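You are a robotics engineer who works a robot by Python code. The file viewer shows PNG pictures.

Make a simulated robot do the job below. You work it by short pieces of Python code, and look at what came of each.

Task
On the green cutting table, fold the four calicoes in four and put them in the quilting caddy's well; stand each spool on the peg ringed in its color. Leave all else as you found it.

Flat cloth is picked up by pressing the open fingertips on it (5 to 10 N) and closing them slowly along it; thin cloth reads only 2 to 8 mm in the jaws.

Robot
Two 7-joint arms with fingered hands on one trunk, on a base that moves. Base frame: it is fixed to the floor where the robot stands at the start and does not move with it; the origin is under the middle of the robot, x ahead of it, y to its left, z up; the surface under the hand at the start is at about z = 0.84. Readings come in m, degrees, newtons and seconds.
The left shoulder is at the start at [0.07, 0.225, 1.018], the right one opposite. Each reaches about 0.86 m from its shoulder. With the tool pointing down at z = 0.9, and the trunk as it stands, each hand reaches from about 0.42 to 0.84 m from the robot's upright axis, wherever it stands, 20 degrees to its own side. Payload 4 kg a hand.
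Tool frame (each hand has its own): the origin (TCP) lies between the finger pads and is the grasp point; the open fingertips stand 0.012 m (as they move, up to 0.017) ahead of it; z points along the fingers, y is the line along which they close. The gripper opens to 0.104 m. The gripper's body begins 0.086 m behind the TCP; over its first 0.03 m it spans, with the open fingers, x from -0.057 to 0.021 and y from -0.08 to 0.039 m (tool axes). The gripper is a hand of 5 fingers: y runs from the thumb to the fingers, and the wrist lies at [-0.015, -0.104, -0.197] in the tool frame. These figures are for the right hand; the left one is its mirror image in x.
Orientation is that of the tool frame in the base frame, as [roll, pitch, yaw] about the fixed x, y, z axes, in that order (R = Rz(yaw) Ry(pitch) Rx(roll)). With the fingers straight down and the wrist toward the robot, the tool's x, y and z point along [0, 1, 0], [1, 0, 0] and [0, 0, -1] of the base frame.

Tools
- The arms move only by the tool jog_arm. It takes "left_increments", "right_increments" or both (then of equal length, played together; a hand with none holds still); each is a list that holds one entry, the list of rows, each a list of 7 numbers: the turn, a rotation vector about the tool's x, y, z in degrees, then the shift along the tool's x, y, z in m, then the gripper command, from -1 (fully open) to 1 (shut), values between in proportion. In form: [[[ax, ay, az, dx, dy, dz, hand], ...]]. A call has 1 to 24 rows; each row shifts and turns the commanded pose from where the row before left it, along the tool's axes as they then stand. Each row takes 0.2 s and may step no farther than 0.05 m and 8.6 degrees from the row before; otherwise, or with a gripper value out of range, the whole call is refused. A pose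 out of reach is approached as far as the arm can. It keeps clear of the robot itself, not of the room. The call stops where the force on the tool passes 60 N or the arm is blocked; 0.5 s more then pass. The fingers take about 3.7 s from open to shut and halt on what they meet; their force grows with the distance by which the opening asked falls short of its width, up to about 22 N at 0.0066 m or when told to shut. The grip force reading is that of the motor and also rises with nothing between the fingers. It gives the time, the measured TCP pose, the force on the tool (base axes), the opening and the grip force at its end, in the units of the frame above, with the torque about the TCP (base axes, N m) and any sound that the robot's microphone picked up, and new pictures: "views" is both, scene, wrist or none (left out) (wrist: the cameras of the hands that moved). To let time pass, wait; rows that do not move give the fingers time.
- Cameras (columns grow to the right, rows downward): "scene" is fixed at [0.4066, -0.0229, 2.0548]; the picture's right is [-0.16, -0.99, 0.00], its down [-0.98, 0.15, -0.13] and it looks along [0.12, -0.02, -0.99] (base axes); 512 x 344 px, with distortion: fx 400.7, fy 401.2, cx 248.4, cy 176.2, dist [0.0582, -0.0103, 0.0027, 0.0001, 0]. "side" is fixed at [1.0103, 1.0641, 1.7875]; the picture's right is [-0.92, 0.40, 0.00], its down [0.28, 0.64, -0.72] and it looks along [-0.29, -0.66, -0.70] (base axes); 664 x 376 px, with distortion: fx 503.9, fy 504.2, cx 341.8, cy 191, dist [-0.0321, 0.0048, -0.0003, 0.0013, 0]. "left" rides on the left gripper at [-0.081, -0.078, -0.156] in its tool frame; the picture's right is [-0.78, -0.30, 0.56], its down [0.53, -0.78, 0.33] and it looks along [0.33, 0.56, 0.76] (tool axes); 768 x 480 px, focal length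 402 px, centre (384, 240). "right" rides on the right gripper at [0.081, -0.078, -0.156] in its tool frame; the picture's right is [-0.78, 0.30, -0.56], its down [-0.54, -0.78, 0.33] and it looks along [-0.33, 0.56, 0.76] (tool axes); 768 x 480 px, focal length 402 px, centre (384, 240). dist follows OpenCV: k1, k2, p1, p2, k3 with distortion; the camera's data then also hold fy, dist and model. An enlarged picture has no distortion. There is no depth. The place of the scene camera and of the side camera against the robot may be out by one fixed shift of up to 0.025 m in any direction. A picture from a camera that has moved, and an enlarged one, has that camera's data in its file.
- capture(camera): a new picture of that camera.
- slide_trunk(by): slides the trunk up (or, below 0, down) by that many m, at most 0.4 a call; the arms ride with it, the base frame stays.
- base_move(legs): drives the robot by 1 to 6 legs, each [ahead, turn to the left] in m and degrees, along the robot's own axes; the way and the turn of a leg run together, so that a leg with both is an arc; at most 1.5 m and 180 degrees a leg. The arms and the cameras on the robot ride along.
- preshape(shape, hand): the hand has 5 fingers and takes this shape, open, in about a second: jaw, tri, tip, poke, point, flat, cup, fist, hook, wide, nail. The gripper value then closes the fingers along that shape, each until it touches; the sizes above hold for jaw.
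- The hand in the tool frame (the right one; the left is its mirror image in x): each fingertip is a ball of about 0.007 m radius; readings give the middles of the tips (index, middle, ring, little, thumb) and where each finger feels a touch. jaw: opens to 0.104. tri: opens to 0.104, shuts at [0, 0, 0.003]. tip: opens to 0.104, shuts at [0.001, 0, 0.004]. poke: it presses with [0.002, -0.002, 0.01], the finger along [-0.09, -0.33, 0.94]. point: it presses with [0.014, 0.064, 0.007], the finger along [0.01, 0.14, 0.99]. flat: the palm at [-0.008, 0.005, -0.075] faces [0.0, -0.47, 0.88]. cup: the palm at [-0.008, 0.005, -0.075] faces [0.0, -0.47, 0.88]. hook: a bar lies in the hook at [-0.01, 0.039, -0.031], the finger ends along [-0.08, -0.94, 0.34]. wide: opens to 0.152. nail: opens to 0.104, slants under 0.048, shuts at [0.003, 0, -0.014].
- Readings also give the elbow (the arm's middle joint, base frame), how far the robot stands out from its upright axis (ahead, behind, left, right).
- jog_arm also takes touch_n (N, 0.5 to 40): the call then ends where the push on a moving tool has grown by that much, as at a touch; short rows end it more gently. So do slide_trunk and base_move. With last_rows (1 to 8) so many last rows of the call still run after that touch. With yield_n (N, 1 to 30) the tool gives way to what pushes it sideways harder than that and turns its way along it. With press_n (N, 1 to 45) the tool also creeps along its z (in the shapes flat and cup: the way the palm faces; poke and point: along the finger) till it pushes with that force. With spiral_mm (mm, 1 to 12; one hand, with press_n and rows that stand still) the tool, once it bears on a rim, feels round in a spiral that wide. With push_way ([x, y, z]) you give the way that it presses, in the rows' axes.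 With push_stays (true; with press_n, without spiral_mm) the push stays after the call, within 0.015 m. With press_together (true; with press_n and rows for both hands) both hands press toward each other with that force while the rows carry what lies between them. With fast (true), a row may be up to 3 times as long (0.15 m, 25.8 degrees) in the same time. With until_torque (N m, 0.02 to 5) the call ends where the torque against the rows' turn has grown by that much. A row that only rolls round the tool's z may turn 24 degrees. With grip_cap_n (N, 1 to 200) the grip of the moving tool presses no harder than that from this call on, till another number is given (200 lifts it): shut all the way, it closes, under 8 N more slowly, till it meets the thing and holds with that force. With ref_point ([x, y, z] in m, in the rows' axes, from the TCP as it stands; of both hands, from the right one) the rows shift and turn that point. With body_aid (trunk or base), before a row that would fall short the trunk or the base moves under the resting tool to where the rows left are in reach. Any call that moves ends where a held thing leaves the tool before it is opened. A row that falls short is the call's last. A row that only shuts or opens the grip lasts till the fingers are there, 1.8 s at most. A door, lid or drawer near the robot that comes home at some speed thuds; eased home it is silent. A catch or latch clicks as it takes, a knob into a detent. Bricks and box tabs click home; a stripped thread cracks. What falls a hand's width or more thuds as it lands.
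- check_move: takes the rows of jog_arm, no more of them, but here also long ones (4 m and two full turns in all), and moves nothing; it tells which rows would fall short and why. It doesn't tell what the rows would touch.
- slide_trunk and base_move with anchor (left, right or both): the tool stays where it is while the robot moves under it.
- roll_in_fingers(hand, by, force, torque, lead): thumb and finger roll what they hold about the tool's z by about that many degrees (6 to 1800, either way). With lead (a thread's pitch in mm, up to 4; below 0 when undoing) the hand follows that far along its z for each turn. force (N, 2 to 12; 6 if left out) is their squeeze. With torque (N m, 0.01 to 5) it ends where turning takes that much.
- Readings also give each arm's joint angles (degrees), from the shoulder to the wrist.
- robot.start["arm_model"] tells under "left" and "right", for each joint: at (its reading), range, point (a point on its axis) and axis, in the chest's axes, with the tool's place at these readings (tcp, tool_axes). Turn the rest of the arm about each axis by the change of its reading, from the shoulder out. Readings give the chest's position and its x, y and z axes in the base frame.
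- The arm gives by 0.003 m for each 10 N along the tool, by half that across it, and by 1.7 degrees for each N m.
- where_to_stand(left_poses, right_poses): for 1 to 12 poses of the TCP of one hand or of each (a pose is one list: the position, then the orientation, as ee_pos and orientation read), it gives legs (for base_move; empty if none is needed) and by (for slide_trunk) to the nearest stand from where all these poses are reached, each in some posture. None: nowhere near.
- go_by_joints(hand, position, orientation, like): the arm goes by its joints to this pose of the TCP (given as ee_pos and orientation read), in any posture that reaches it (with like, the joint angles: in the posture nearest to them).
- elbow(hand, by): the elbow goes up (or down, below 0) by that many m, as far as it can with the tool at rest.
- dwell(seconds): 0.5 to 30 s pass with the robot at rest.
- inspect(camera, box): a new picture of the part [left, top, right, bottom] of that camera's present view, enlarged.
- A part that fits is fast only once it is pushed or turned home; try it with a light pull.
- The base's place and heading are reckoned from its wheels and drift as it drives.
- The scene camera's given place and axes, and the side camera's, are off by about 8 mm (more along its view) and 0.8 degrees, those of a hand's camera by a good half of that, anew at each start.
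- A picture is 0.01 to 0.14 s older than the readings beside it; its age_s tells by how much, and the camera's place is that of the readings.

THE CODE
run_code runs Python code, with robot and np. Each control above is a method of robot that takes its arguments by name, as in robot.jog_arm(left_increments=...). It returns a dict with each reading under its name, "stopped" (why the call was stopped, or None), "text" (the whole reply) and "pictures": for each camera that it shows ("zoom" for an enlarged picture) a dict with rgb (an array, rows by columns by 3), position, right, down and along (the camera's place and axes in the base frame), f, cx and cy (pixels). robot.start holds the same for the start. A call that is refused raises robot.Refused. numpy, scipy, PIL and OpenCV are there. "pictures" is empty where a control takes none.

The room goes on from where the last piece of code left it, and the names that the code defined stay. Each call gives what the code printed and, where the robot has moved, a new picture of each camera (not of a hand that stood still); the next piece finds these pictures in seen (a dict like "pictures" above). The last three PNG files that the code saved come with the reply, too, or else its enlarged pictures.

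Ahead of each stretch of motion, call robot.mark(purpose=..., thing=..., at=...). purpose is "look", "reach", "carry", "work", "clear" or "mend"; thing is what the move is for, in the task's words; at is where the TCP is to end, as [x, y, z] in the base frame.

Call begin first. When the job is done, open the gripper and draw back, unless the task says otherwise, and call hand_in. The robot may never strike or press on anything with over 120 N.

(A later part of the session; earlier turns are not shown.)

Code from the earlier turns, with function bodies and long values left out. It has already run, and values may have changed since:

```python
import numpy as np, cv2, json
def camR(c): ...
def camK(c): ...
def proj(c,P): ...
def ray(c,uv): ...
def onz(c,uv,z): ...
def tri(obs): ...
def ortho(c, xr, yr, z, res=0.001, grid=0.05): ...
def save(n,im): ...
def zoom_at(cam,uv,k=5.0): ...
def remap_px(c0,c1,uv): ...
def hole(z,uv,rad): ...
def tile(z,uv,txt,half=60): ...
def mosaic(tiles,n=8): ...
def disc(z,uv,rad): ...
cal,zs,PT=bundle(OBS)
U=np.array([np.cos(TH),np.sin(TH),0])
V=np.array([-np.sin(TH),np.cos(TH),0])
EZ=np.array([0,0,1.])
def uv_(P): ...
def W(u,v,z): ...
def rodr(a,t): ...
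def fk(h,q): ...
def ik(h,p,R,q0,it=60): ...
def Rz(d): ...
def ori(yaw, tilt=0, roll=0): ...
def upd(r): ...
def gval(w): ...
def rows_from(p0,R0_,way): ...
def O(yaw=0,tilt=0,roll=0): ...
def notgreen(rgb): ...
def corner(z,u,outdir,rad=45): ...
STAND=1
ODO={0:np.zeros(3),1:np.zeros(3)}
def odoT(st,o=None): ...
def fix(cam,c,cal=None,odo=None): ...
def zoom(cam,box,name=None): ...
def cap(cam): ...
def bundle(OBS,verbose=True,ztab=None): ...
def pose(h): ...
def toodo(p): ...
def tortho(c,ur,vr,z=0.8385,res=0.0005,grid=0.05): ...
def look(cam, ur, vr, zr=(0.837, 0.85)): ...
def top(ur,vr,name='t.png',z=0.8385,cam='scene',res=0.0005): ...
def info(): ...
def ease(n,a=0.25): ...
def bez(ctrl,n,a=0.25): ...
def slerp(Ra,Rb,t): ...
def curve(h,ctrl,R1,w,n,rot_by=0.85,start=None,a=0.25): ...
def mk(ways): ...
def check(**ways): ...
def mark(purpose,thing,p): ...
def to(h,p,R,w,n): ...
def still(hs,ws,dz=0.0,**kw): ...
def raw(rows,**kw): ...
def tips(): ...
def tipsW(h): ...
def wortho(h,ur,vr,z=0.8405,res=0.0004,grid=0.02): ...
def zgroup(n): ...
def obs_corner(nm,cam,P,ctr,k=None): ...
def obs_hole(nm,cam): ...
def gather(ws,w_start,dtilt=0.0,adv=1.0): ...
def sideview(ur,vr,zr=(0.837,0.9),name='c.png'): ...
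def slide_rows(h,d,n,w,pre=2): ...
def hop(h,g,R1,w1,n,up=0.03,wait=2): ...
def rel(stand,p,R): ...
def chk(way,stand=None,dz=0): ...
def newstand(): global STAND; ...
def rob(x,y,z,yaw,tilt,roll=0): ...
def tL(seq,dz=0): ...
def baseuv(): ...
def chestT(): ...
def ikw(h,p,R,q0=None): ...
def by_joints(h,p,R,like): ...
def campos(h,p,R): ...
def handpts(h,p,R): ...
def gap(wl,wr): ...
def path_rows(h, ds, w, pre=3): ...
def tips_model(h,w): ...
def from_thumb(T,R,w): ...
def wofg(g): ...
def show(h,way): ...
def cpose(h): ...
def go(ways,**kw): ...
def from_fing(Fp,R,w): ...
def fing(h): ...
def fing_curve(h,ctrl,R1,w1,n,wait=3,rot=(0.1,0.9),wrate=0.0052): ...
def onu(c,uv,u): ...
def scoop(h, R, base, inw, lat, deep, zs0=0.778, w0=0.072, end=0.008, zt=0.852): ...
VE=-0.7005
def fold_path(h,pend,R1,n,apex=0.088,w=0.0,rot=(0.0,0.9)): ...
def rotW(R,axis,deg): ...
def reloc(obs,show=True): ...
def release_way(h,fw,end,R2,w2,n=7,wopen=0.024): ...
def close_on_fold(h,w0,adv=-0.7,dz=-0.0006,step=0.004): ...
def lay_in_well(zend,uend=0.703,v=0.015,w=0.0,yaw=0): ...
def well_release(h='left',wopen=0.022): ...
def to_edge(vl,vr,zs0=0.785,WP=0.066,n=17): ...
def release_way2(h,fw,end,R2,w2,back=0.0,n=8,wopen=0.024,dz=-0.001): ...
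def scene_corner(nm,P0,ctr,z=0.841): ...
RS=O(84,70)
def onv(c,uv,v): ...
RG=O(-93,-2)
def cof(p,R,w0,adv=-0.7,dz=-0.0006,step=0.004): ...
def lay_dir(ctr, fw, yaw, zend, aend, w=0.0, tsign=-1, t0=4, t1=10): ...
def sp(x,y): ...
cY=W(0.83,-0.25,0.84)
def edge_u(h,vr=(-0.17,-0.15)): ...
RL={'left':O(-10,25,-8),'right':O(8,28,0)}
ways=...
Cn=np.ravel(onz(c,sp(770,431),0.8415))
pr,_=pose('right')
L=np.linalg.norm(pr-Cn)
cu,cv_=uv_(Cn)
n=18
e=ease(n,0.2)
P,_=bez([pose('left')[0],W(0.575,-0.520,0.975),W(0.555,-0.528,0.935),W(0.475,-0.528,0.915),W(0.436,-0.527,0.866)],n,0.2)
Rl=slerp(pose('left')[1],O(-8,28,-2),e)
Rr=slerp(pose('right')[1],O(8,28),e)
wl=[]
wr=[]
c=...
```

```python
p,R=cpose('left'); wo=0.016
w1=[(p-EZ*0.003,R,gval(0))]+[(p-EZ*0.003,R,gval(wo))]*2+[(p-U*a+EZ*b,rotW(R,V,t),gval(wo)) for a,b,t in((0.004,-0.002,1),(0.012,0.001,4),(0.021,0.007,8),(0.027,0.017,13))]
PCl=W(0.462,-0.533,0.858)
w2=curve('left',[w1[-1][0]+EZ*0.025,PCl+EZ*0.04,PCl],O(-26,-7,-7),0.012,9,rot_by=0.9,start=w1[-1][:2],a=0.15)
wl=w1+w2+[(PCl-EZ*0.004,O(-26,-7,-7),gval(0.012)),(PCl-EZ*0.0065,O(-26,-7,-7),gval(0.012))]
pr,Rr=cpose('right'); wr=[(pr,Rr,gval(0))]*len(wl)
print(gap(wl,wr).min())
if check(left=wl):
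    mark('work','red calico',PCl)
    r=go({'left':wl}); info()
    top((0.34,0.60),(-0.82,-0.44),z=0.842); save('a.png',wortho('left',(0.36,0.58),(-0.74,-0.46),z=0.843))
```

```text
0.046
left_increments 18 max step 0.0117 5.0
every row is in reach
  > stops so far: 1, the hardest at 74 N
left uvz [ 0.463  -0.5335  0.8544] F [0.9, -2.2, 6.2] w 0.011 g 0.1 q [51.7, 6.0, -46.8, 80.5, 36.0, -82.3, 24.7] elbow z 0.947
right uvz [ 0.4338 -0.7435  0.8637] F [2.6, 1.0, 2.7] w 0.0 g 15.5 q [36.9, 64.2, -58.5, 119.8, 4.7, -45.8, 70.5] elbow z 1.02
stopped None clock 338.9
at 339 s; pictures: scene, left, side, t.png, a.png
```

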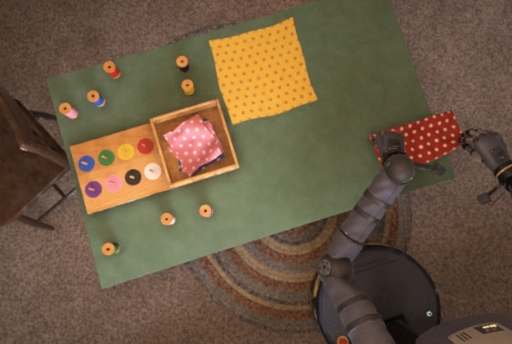

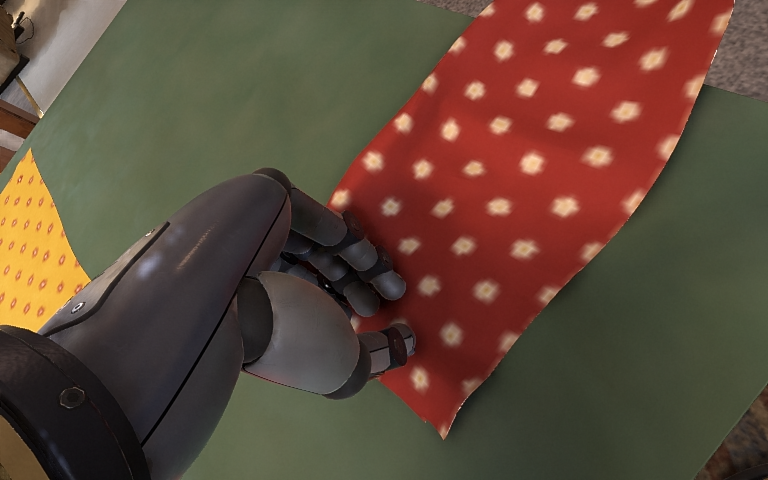

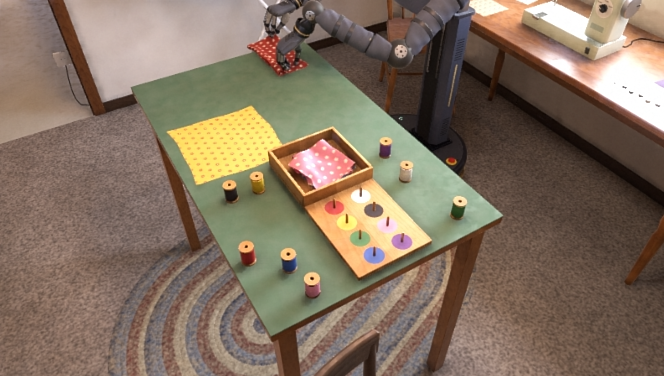

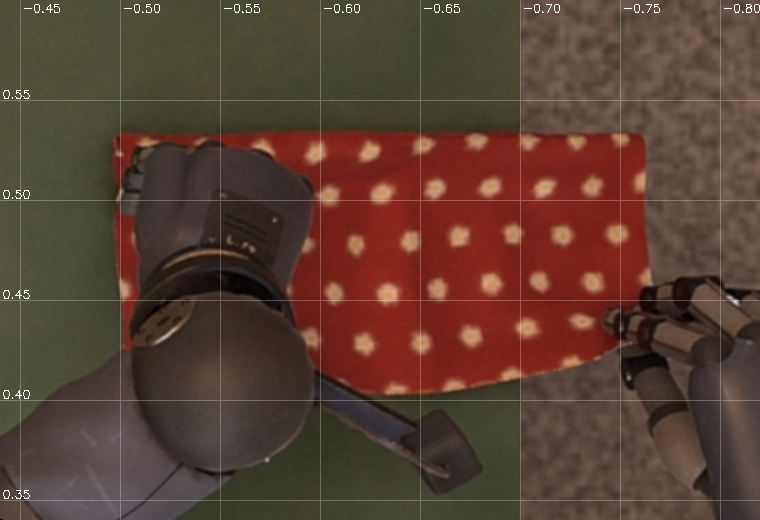

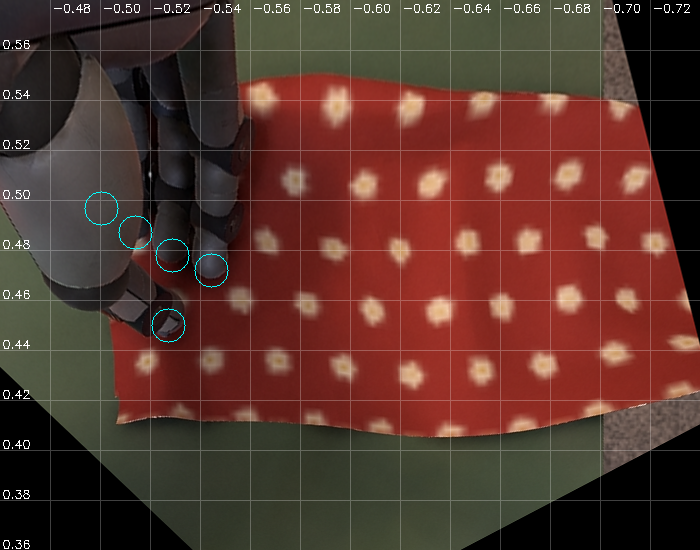

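```python
pl,Rl=cpose('left'); pr,Rr=cpose('right'); e=ease(7,0.3)
wl=[(np.r_[pl[:2],0.8515]+(U*0.014+V*0.037)*s,Rl,gval(0.012)) for s in e]
wr=[(pr+(U*0.010+V*0.034)*s-EZ*0.002*s,Rr,gval(0)) for s in e]
p=wr[-1][0]; wo=0.016
w1=[(p,Rr,gval(wo))]*2+[(p-U*a+EZ*b,rotW(Rr,V,t),gval(wo)) for a,b,t in((0.004,0.001,1),(0.012,0.004,3),(0.021,0.010,5),(0.027,0.020,7))]
w2=curve('right',[w1[-1][0]+EZ*0.025-V*0.01,W(0.44,-0.77,0.915),W(0.48,-0.79,0.90)],O(45,32),0.05,9,rot_by=1.0,start=w1[-1][:2],a=0.15)
wr=wr+w1+w2
q=wl[-1][0]
wl=wl+[wl[-1]]*5+curve('left',[q+EZ*0.07,W(0.52,-0.36,0.96),W(0.55,-0.29,0.965)],O(-58,-2),0.041,10,rot_by=1.0,start=(q,Rl))
wl[12]=(wl[12][0],wl[12][1],gval(0.012)); wl[13]=(wl[13][0],wl[13][1],gval(0.012))
print(len(wl),len(wr),gap(wl,wr).min())
if check(left=wl,right=wr):
    mark('work','red calico',q)
    r=go({'left':wl,'right':wr}); info()
    c=sideview((0.38,0.58),(-0.76,-0.44),(0.835,0.9))
    top((0.34,0.60),(-0.80,-0.42),z=0.842)
```

```text
22 22 0.112
left_increments 22 max step 0.0321 3.35
right_increments 22 max step 0.0143 4.26
every row is in reach
  > stops so far: 1, the hardest at 74 N
left uvz [ 0.5506 -0.2899  0.9628] F [-1.9, -1.0, 0.1] w 0.0392 g 0.1 q [68.4, 23.3, -33.0, 56.8, 67.6, -88.6, -40.3] elbow z 1.044
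right uvz [ 0.4797 -0.79    0.9001] F [0.6, 0.0, 1.4] w 0.0495 g 0.2 q [49.5, 67.3, -60.4, 89.3, 135.2, -27.3, -66.0] elbow z 1.055
stopped None clock 345.2
at 345 s; pictures: scene, right, left, side, c.png, t.png
```

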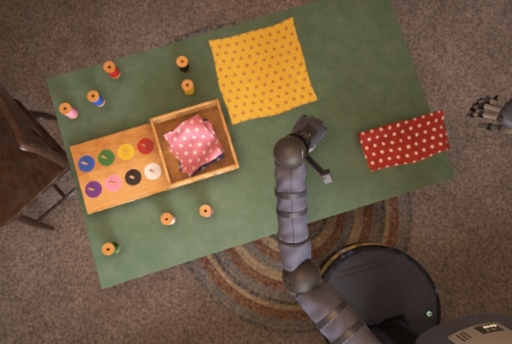

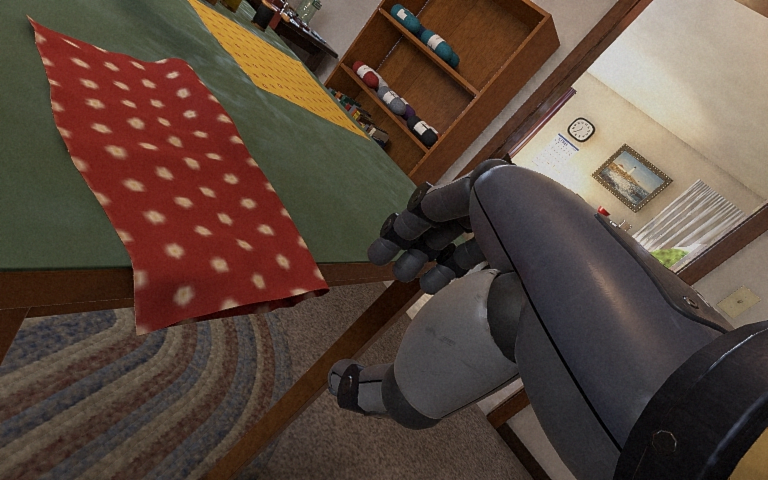

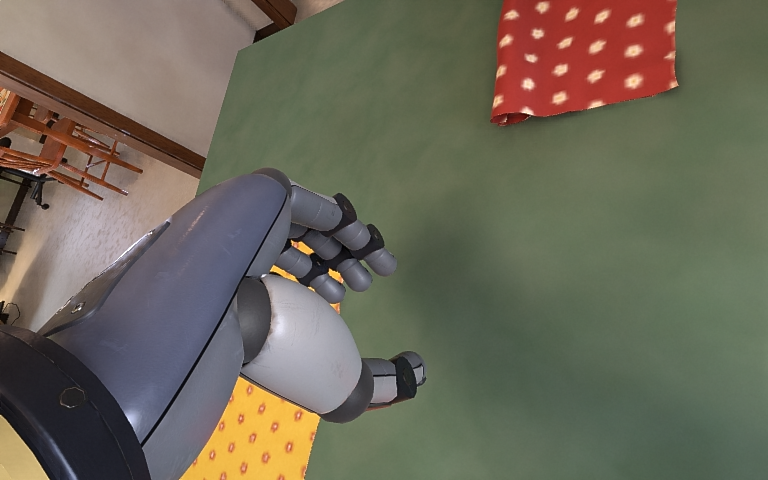

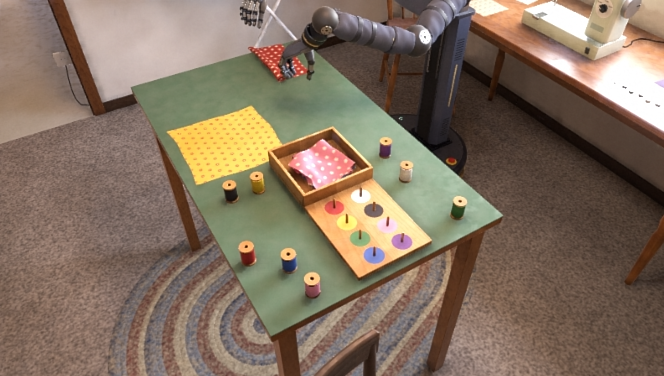

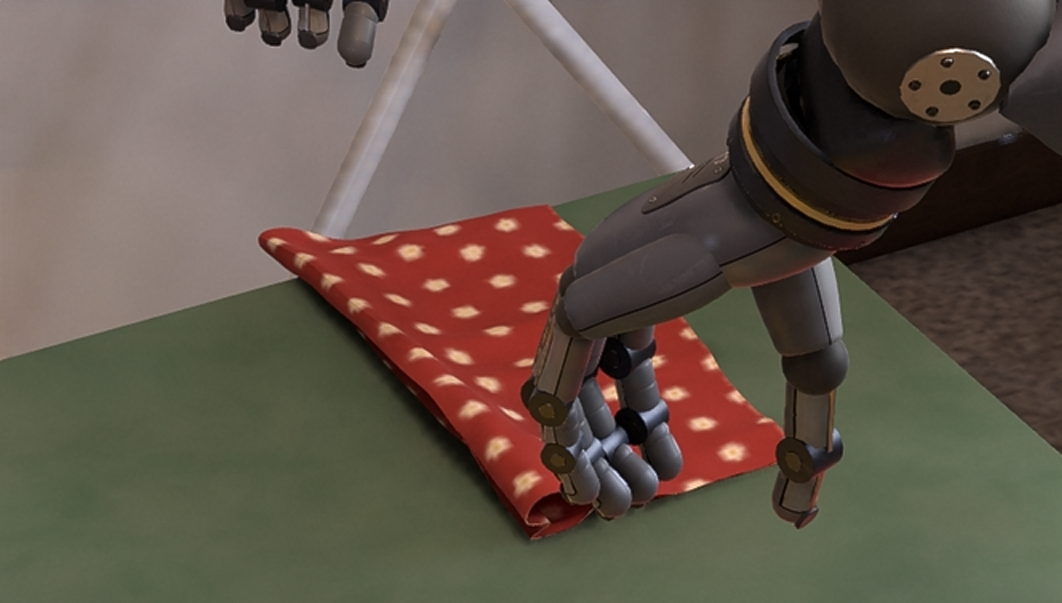

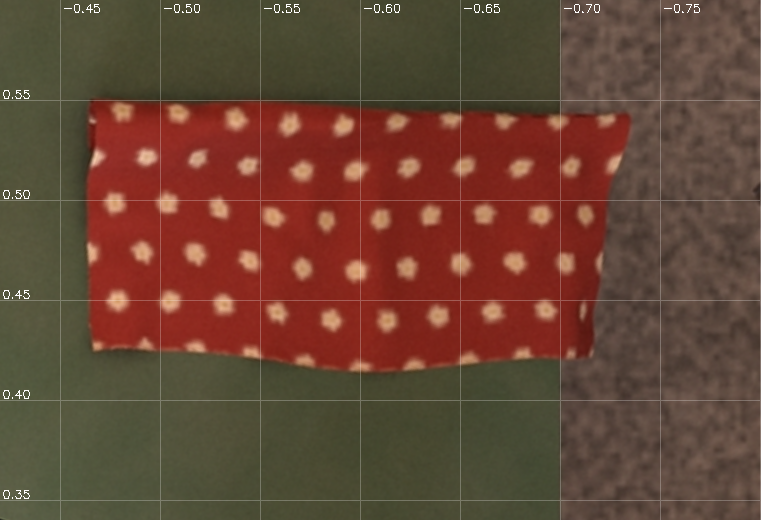

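```python
cR=W(0.485,-0.59,0.842)
o=scene_corner('rNL5',W(0.425,-0.466,0.842),cR,z=0.843)
mark('reach','red calico',W(0.483,-0.74,0.82))
r=upd(robot.base_move(legs=[[0.178,0]],anchor='both')); print(r['stopped']); newstand(); info(); print(baseuv())
obs=[obs_corner('rNL5','left',PT['rNL5'],cR),obs_corner('rNL5','right',PT['rNL5'],cR),obs_corner('yFR','right',PT['yFR'],cY),obs_corner('yNR','right',PT['yNR'],cY)]
reloc(obs+[o]); print(baseuv())
def edge_v(h,ur):
    c=fix(h,cap(h)); im=tortho(c,ur,(-0.725,-0.675),0.8398,0.0002,1.0).astype(float); g=(im[:,:,1]-im[:,:,0])[20:-10].mean(0); i=np.argmin(np.diff(cv2.GaussianBlur(g[None],(7,1),0)[0])[20:-20])+20
    return -0.675-(i+0.5)*0.0002
print(edge_v('right',(0.37,0.41)),edge_v('right',(0.56,0.59)),edge_v('left',(0.70,0.80)))
```

```text
rNL5 [ 0.4243 -0.4653]
None
left uvz [ 0.5515 -0.291   0.9628] F [1.5, -1.7, -1.8] w 0.0392 g 0.0 q [54.4, 35.7, -28.7, 91.4, 72.6, -92.8, -23.5] elbow z 0.995
right uvz [ 0.4803 -0.7917  0.8996] F [1.6, 1.2, 0.4] w 0.0495 g 0.2 q [28.1, 84.6, -49.3, 110.5, 155.6, -17.9, -84.2] elbow z 1.106
stopped None clock 348.4
(array([-0.0268, -0.4986]), np.float64(0.6214408470981878))
odo change mm/deg [-1.45  2.77 -0.34] res mm [ 1.2  2.4 -0.6  1.3 -0.1 -1.  11.8 14.3  0.1  0.1]
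(array([-0.0279, -0.4957]), np.float64(0.27706302221085455))
-0.7049000000000001 -0.7047 -0.7047
at 348 s; pictures: scene, side, m.png
```

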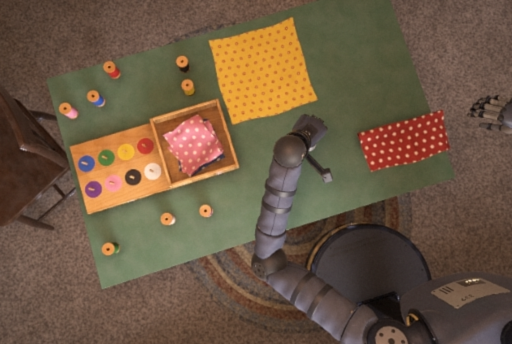

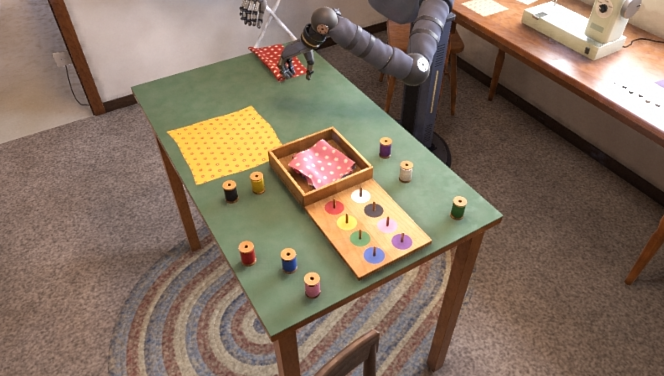

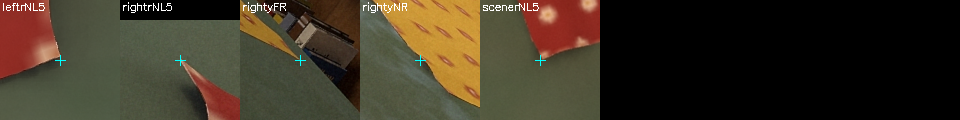

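```python
print([l for l in r['text'].split('\n') if not l.startswith(('left_','right_'))])
ODO[STAND][:2]+=(V*0.0038)[:2]
print(edge_v('right',(0.37,0.41)),edge_v('right',(0.56,0.59)),edge_v('left',(0.70,0.80)),baseuv())
for h in('left','right'):
    o=obs_corner('rNL5',h,PT['rNL5'],cR); print(h,[uv_(np.ravel(onz(fix(h,o[2]),o[3],z))).round(4) for z in(0.842,0.846)])
um=0.483; g=from_thumb(W(um,-0.752,0.785),RS,0.066)
wr=curve('right',[g-V*0.04+EZ*0.02,g],RS,0.066,11,rot_by=0.95)
ws=scoop('right',RS,W(um,VE,0),V,0,0.002,zs0=0.785,w0=0.066,end=0.012)
print(check(right=wr))
print(chk({'right':[(p,R) for p,R,_ in wr[1::2]+ws[1::3]]+[(W(um,-0.66,0.92),O(86,45)),(W(um,-0.58,0.93),O(88,10)),(W(um,-0.47,0.868),O(89,-24))]}))
print(chk({'left':[(W(0.5,-0.45,0.95),RG),(W(um,-0.578,0.8535),RG),(W(0.5,-0.5,1.04),RG),(W(0.6,-0.25,1.05),O(-90,8)),(W(0.66,-0.09,1.04),O(-90,12)),(W(0.66,-0.01,0.96),O(-90,18)),(W(0.66,0.07,0.895),O(-90,18))]}))
```

```text
['clock: 348.4', 'trunk travel left (down, up): [-0.635, 0.305]', 'robot x, y, heading: [0.0397, -0.5049, 8.9]', 'stands out: [0.65, 0.27, 0.49, 0.62]', 'chest position: [0.0418, -0.5053, 1.1442]', 'chest axes: [[0.9889, 0.1487, 0.0004], [-0.1487, 0.9889, 0.0004], [-0.0003, -0.0004, 1.0]]', 'stops so far: 1, the hardest at 74 N', 'cut short: leg 1']
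-0.7011000000000001 -0.7017 -0.7007000000000001 (array([-0.0279, -0.4919]), np.float64(0.27706302221085455))
left [array([ 0.4248, -0.4655]), array([ 0.425 , -0.4627])]
right [array([ 0.4263, -0.4551]), array([ 0.4233, -0.4653])]
right_increments 11 max step 0.0103 5.18
every row is in reach
True
every row is in reach
left hand would fall short: row 5, 6, 7 (row 5: the arm is stretched; short by 0.097 m and 2.0 degrees; no clear posture reaches the last pose from here; it does with the base 0.45 m ahead and 0.0 to the left; with body_aid the robot looks for a place from which the rows are in reach)
at 348 s; pictures: scene, side, 817_zoom.png, 819_zoom.png
```

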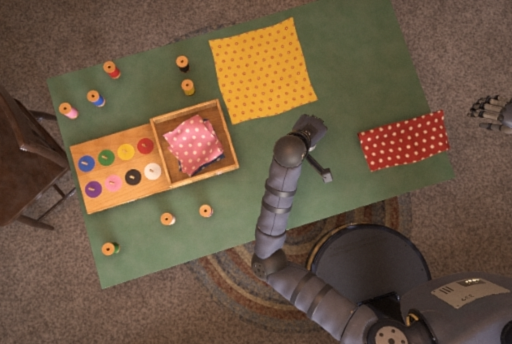

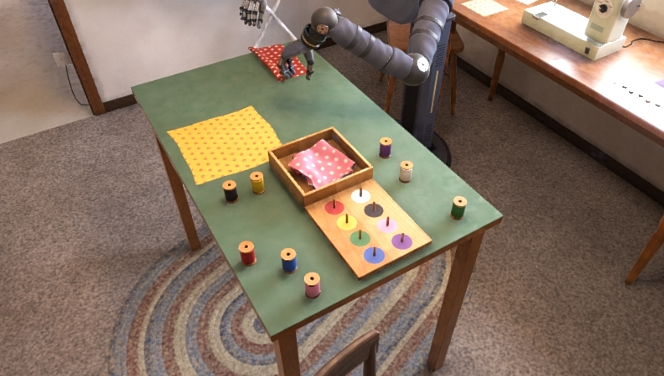

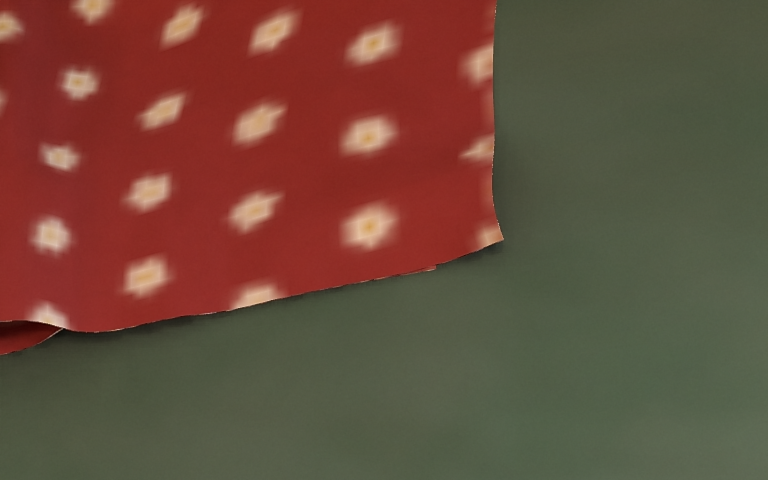

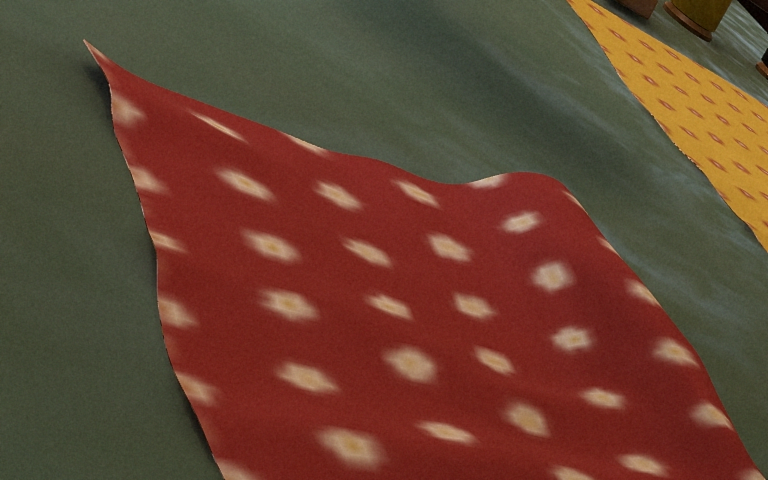

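```python
um=0.481; g=from_thumb(W(um,-0.752,0.785),RS,0.066)
wr=curve('right',[g-V*0.04+EZ*0.02,g],RS,0.066,11,rot_by=0.95)
for p,R,gv in wr[::2]:
    th=p+R@np.array([0,-0.0405,0.003]); fi=p+R@np.array([0,0.0405,0.004])
    print(np.r_[uv_(th),th[2]].round(3),np.r_[uv_(fi),fi[2]].round(3))
mark('reach','red calico',W(um,-0.70,0.86))
r=go({'right':wr}); info()
z1=zoom('right',[200,160,520,400]); save('a.png',z1['rgb'])
```

```text
[ 0.457 -0.81   0.87 ] [ 0.501 -0.762  0.917]
[ 0.462 -0.806  0.849] [ 0.498 -0.758  0.904]
[ 0.468 -0.797  0.827] [ 0.495 -0.752  0.889]
[ 0.474 -0.783  0.807] [ 0.491 -0.742  0.875]
[ 0.478 -0.764  0.791] [ 0.487 -0.73   0.864]
[ 0.481 -0.752  0.785] [ 0.484 -0.724  0.861]
  > stops so far: 1, the hardest at 74 N
left uvz [ 0.552  -0.2878  0.9626] F [0.9, -1.7, -1.0] w 0.0392 g 0.1 q [54.4, 35.7, -28.7, 91.4, 72.6, -92.9, -23.4] elbow z 0.995
right uvz [ 0.4805 -0.7409  0.8246] F [3.5, 1.6, 0.4] w 0.0658 g 0.1 q [27.2, 32.3, -16.0, 46.4, 142.1, -100.5, -104.8] elbow z 0.898
stopped None clock 351.7
at 352 s; pictures: scene, right, side, a.png
```

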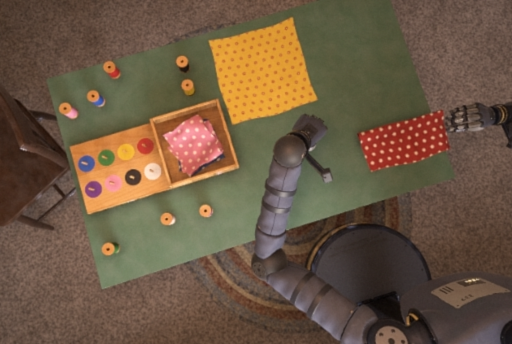

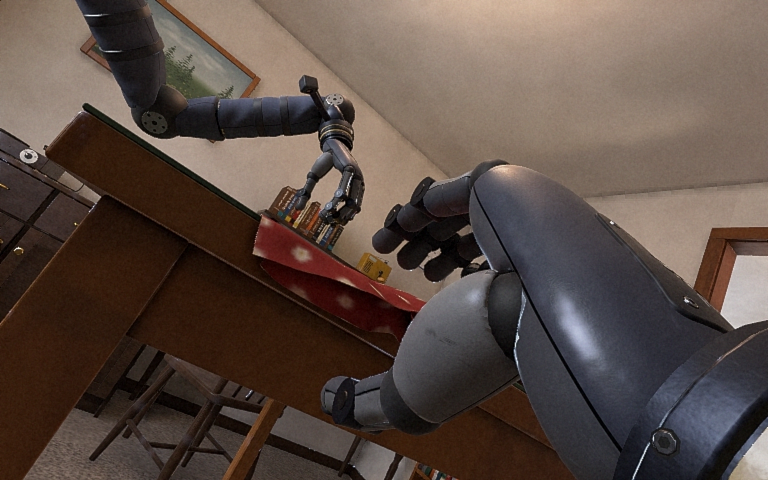

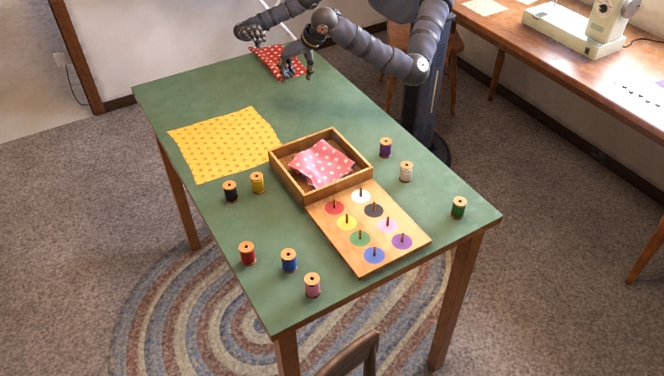

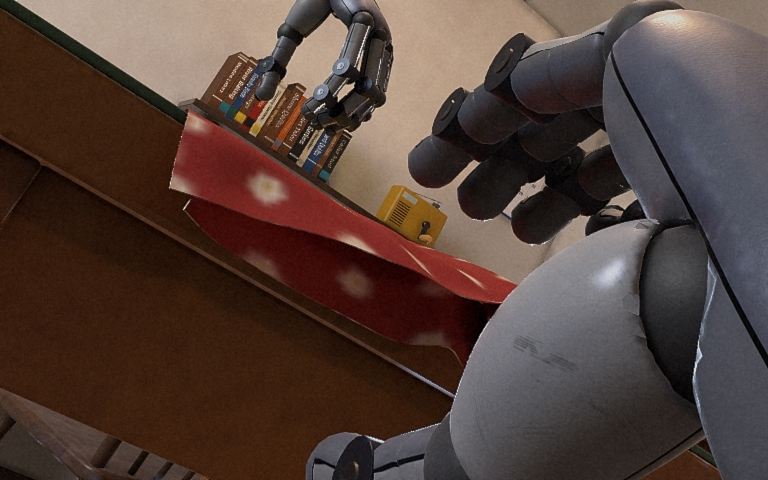

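```python
cz=fix('right',z1)
for px in[(185,207),(290,287),(350,322),(400,343),(450,350)]: print('low',[onv(cz,px,v) for v in(-0.706,-0.712,-0.718)])
for px in[(170,188),(290,227),(370,252),(430,280)]: print('up',[onv(cz,px,v) for v in(-0.712,-0.718,-0.724)])
print('bevel',onv(cz,(130,205),-0.7005),onv(cz,(420,375),-0.7005),'top',onv(cz,(100,60),-0.7005))
# straight overhead view of the flap from the fixed camera
top((0.40,0.57),(-0.76,-0.66),z=0.83,res=0.00025)
```

```text
low [array([ 0.4289, -0.706 ,  0.8192]), array([ 0.4275, -0.712 ,  0.8188]), array([ 0.4262, -0.718 ,  0.8184])]
low [array([ 0.4637, -0.706 ,  0.8152]), array([ 0.4613, -0.712 ,  0.8149]), array([ 0.4589, -0.718 ,  0.8147])]
low [array([ 0.4842, -0.706 ,  0.8152]), array([ 0.4812, -0.712 ,  0.8149]), array([ 0.4782, -0.718 ,  0.8147])]
low [array([ 0.5013, -0.706 ,  0.8171]), array([ 0.4978, -0.712 ,  0.8168]), array([ 0.4943, -0.718 ,  0.8165])]
low [array([ 0.5175, -0.706 ,  0.8227]), array([ 0.5135, -0.712 ,  0.8222]), array([ 0.5095, -0.718 ,  0.8217])]
up [array([ 0.4221, -0.712 ,  0.8208]), array([ 0.4209, -0.718 ,  0.8204]), array([ 0.4197, -0.724 ,  0.8199])]
up [array([ 0.453 , -0.712 ,  0.8279]), array([ 0.4508, -0.718 ,  0.8273]), array([ 0.4487, -0.724 ,  0.8266])]
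up [array([ 0.4762, -0.712 ,  0.8335]), array([ 0.4734, -0.718 ,  0.8327]), array([ 0.4705, -0.724 ,  0.8319])]
up [array([ 0.4968, -0.712 ,  0.836 ]), array([ 0.4933, -0.718 ,  0.8351]), array([ 0.4899, -0.724 ,  0.8342])]
bevel [ 0.4185 -0.7005  0.8132] [ 0.5158 -0.7005  0.8123] top [ 0.3938 -0.7005  0.8391]
at 352 s; pictures: t.png
```

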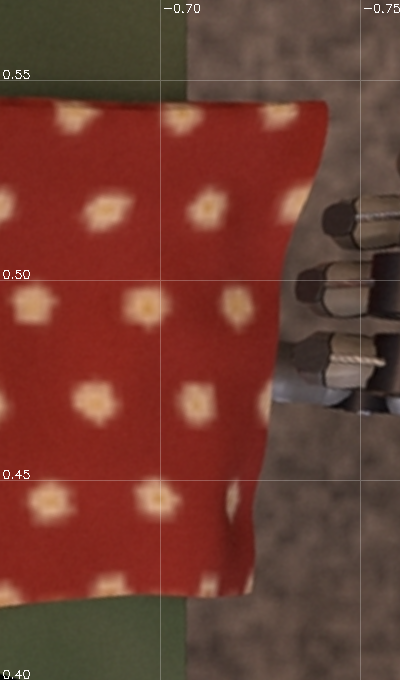

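```python
ws=scoop('right',RS,W(um,VE+0.0025,0),V,0,0.002,zs0=0.785,w0=0.066,end=0.007)
if check(right=ws):
    r=go({'right':ws+[ws[-1]]}); info()
    z1=zoom('right',[220,200,500,400]); save('a.png',z1['rgb'])
    top((0.38,0.60),(-0.80,-0.42),z=0.845)
```

```text
right_increments 18 max step 0.017 0.28
every row is in reach
  > stops so far: 1, the hardest at 74 N
left uvz [ 0.5521 -0.2877  0.9626] F [1.5, -1.1, -2.1] w 0.0392 g 0.1 q [54.3, 35.7, -28.7, 91.4, 72.6, -92.8, -23.5] elbow z 0.995
right uvz [ 0.4808 -0.7047  0.86  ] F [4.9, 0.9, 1.0] w 0.0 g 14.7 q [22.8, 32.6, -14.6, 61.0, 143.1, -91.3, -99.5] elbow z 0.889
stopped None clock 356.0
at 357 s; pictures: scene, right, side, a.png, t.png
```

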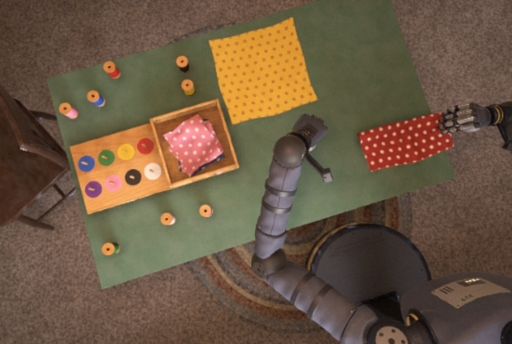

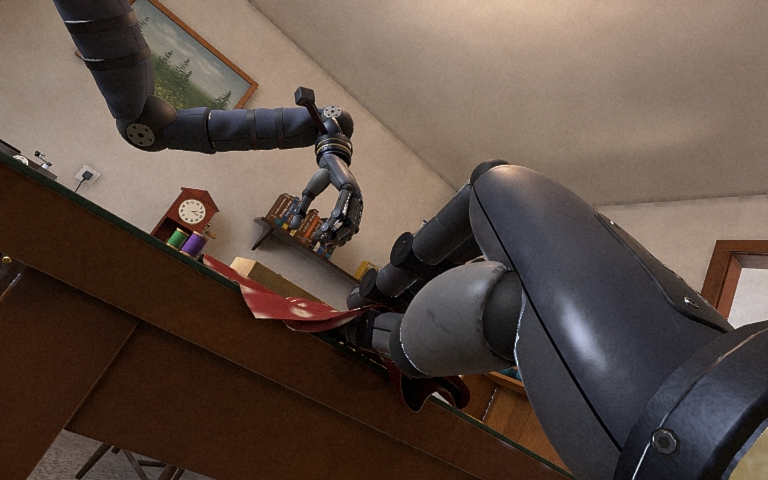

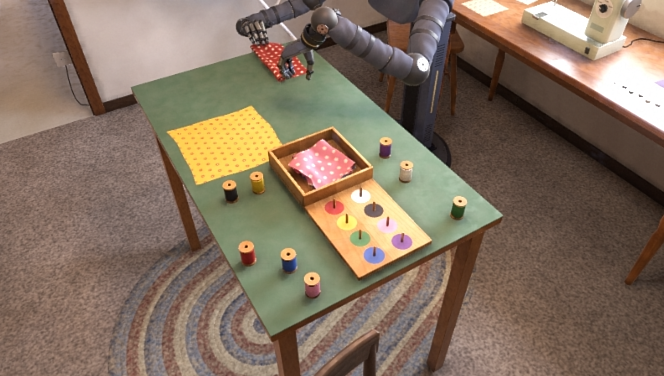

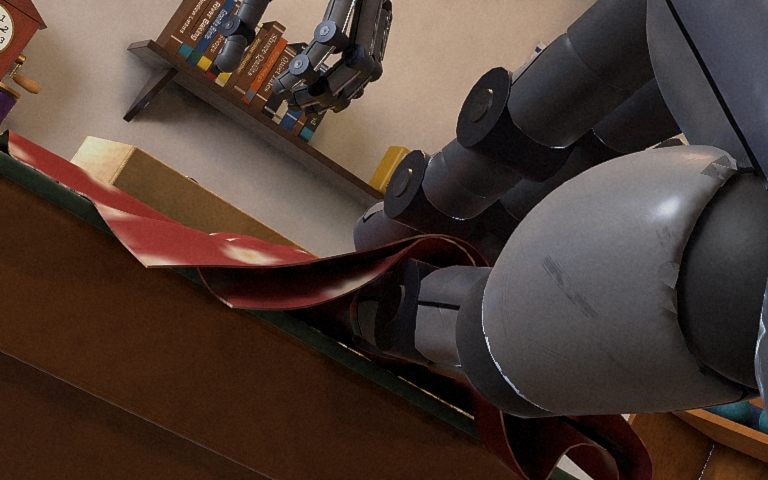

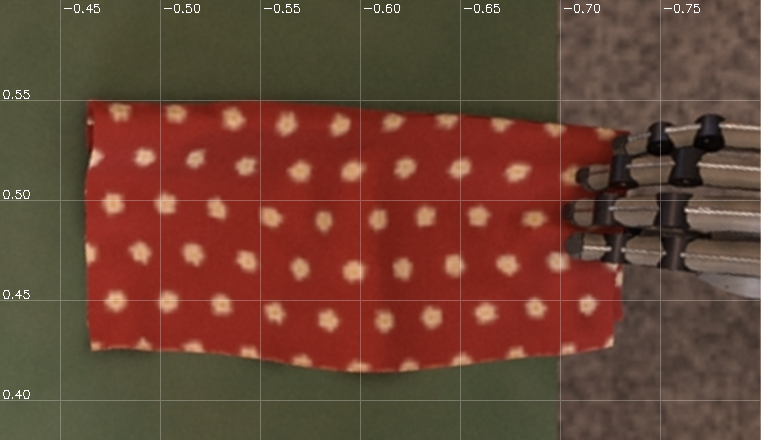

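```python
wf=fold_path('right',W(0.485,-0.467,0.868),O(89,-24),22,apex=0.092)
pl,Rl=pose('left')
print(gap([(pl,Rl,gval(0.041))]*len(wf),wf).min())
if check(right=wf):
    mark('work','red calico',wf[-1][0])
    r=go({'right':wf}); info()
    save('a.png',wortho('right',(0.38,0.60),(-0.64,-0.40),z=0.847)); save('b.png',wortho('left',(0.38,0.60),(-0.64,-0.40),z=0.847))
    sideview((0.38,0.60),(-0.66,-0.40),(0.83,0.92))
```

```text
0.086
right_increments 22 max step 0.0159 4.77
every row is in reach
  > stops so far: 1, the hardest at 74 N
left uvz [ 0.5521 -0.2875  0.9625] F [0.3, -1.5, 1.5] w 0.0392 g 0.0 q [54.4, 35.7, -28.7, 91.4, 72.6, -92.8, -23.5] elbow z 0.995
right uvz [ 0.4844 -0.4661  0.8684] F [1.5, 1.0, 1.6] w 0.0 g 15.1 q [70.3, 9.4, -71.3, 80.3, 73.3, -88.9, -23.1] elbow z 1.035
stopped None clock 365.0
at 366 s; pictures: scene, right, side, a.png, b.png, c.png
```

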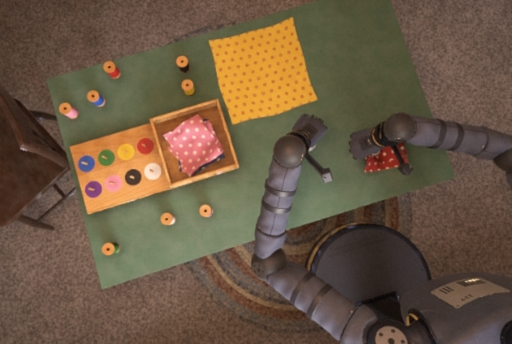

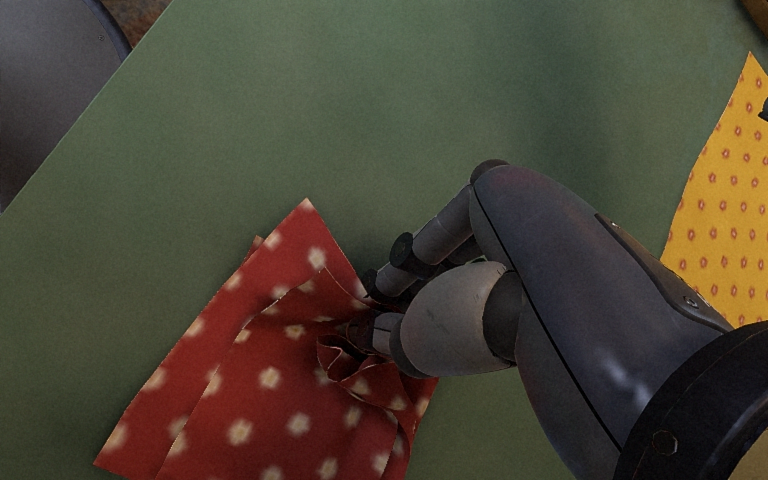

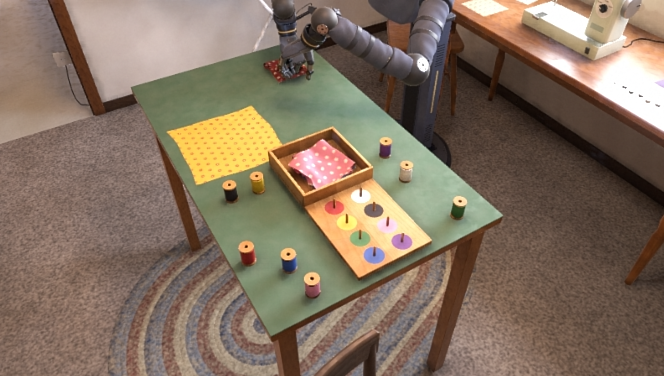

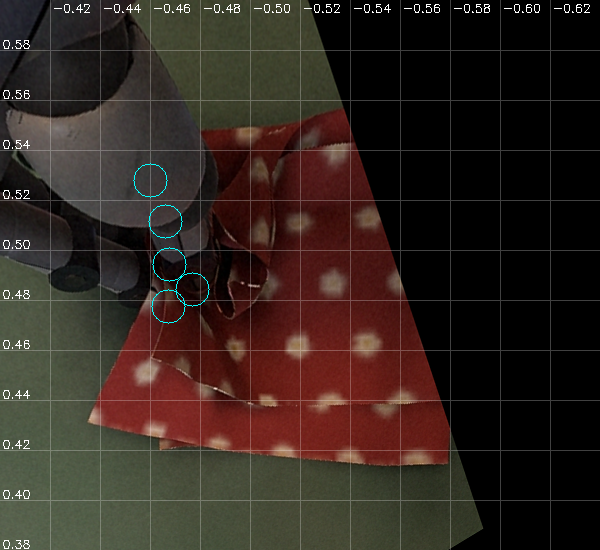

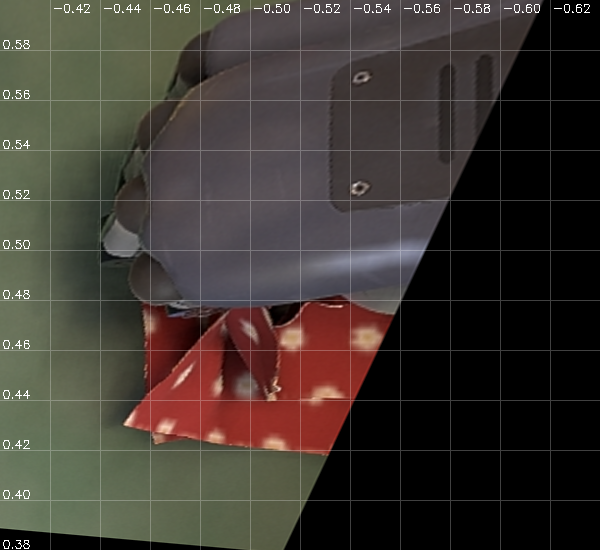

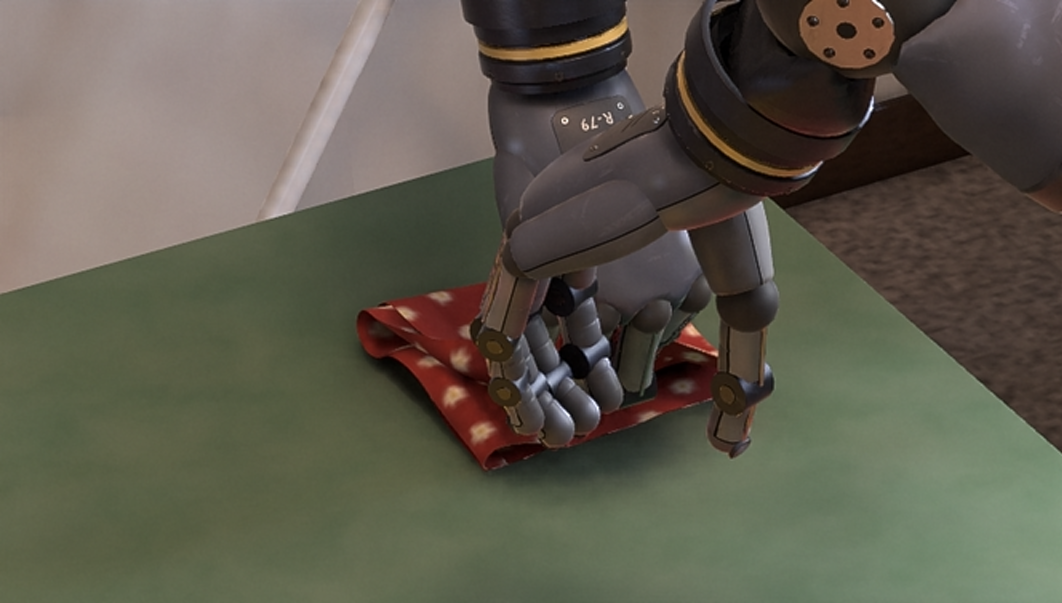

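```python
wrel=release_way('right',V,W(0.55,-0.56,0.945),O(95,5),0.012)
print(gap([(pl,Rl,gval(0.041))]*8,wrel[:8]).min())
mark('clear','red calico',wrel[7][0])
r=go({'right':wrel[:8]}); info()
save('a.png',wortho('right',(0.38,0.60),(-0.64,-0.40),z=0.847)); save('b.png',wortho('left',(0.38,0.60),(-0.64,-0.40),z=0.847))
sideview((0.38,0.60),(-0.66,-0.40),(0.83,0.92))
```

```text
0.066
  > stops so far: 1, the hardest at 74 N
left uvz [ 0.5521 -0.2875  0.9625] F [0.3, -1.5, 1.4] w 0.0392 g 0.1 q [54.4, 35.7, -28.7, 91.4, 72.6, -92.8, -23.5] elbow z 0.995
right uvz [ 0.4844 -0.4334  0.8979] F [0.0, 0.9, 0.7] w 0.0242 g 0.1 q [68.8, 9.9, -65.4, 82.3, 76.2, -83.8, -23.9] elbow z 1.029
stopped None clock 369.2
at 369 s; pictures: scene, right, side, a.png, b.png, c.png
```

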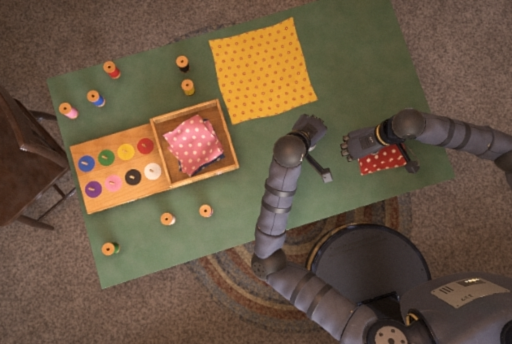

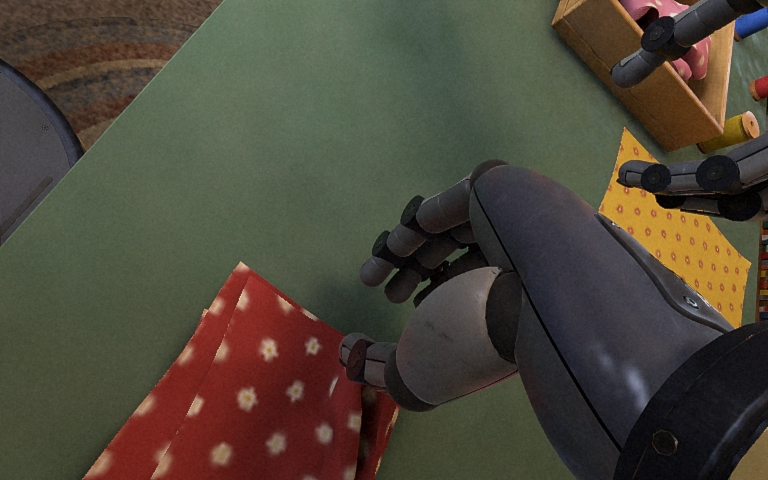

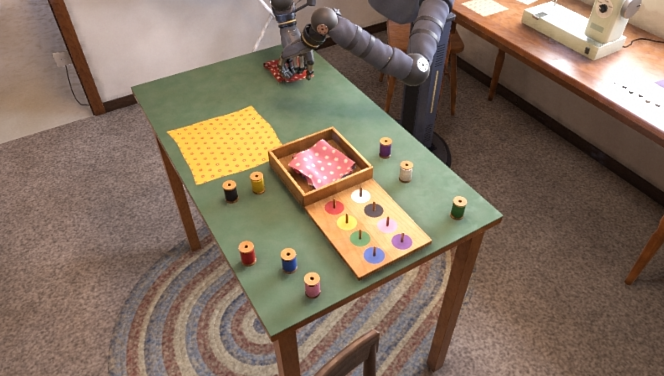

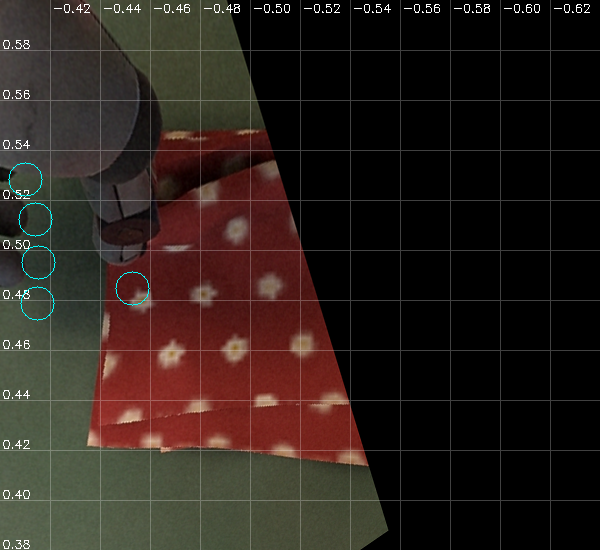

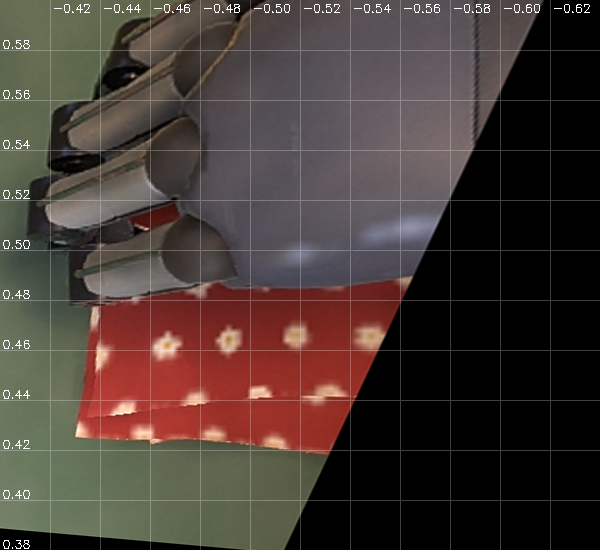

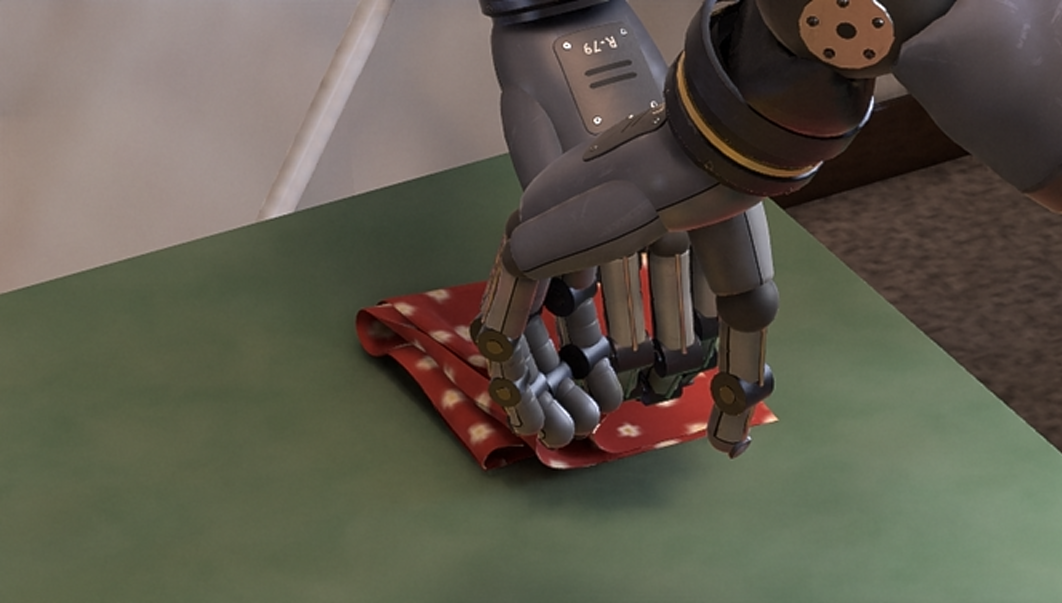

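```python
wr=curve('right',[W(0.50,-0.455,0.95),W(0.55,-0.63,0.96),W(0.57,-0.76,0.955)],O(55,2),0.012,18)
wl=curve('left',[W(0.54,-0.31,0.962),W(0.49,-0.50,0.95),W(0.483,-0.570,0.905)],RG,0.041,15)
pl,Rl=cpose('left'); wl=[(pl,Rl,gval(0.041))]*5+wl; wr=wr+[wr[-1]]*2
print(gap(wl,wr).min())
if check(left=wl,right=wr):
    mark('reach','red calico',W(0.483,-0.570,0.8535))
    r=go({'left':wl,'right':wr}); info()
    save('a.png',wortho('left',(0.38,0.60),(-0.66,-0.42),z=0.850)); save('b.png',wortho('right',(0.38,0.60),(-0.66,-0.42),z=0.850))
    sideview((0.38,0.60),(-0.66,-0.40),(0.83,0.92))
```

```text
0.068
left_increments 20 max step 0.0243 2.72
right_increments 20 max step 0.0239 2.42
every row is in reach
  > stops so far: 1, the hardest at 74 N
left uvz [ 0.4807 -0.5702  0.9068] F [0.8, -0.8, 0.9] w 0.0392 g 0.2 q [58.7, 7.2, -51.0, 84.2, 71.4, -86.2, -32.0] elbow z 0.98
right uvz [ 0.5693 -0.7604  0.9556] F [1.1, 0.8, 0.9] w 0.0121 g 0.1 q [60.1, 50.1, -42.8, 86.2, 87.7, -76.8, -29.5] elbow z 1.043
stopped None clock 374.4
at 374 s; pictures: scene, right, left, side, a.png, b.png, c.png
```

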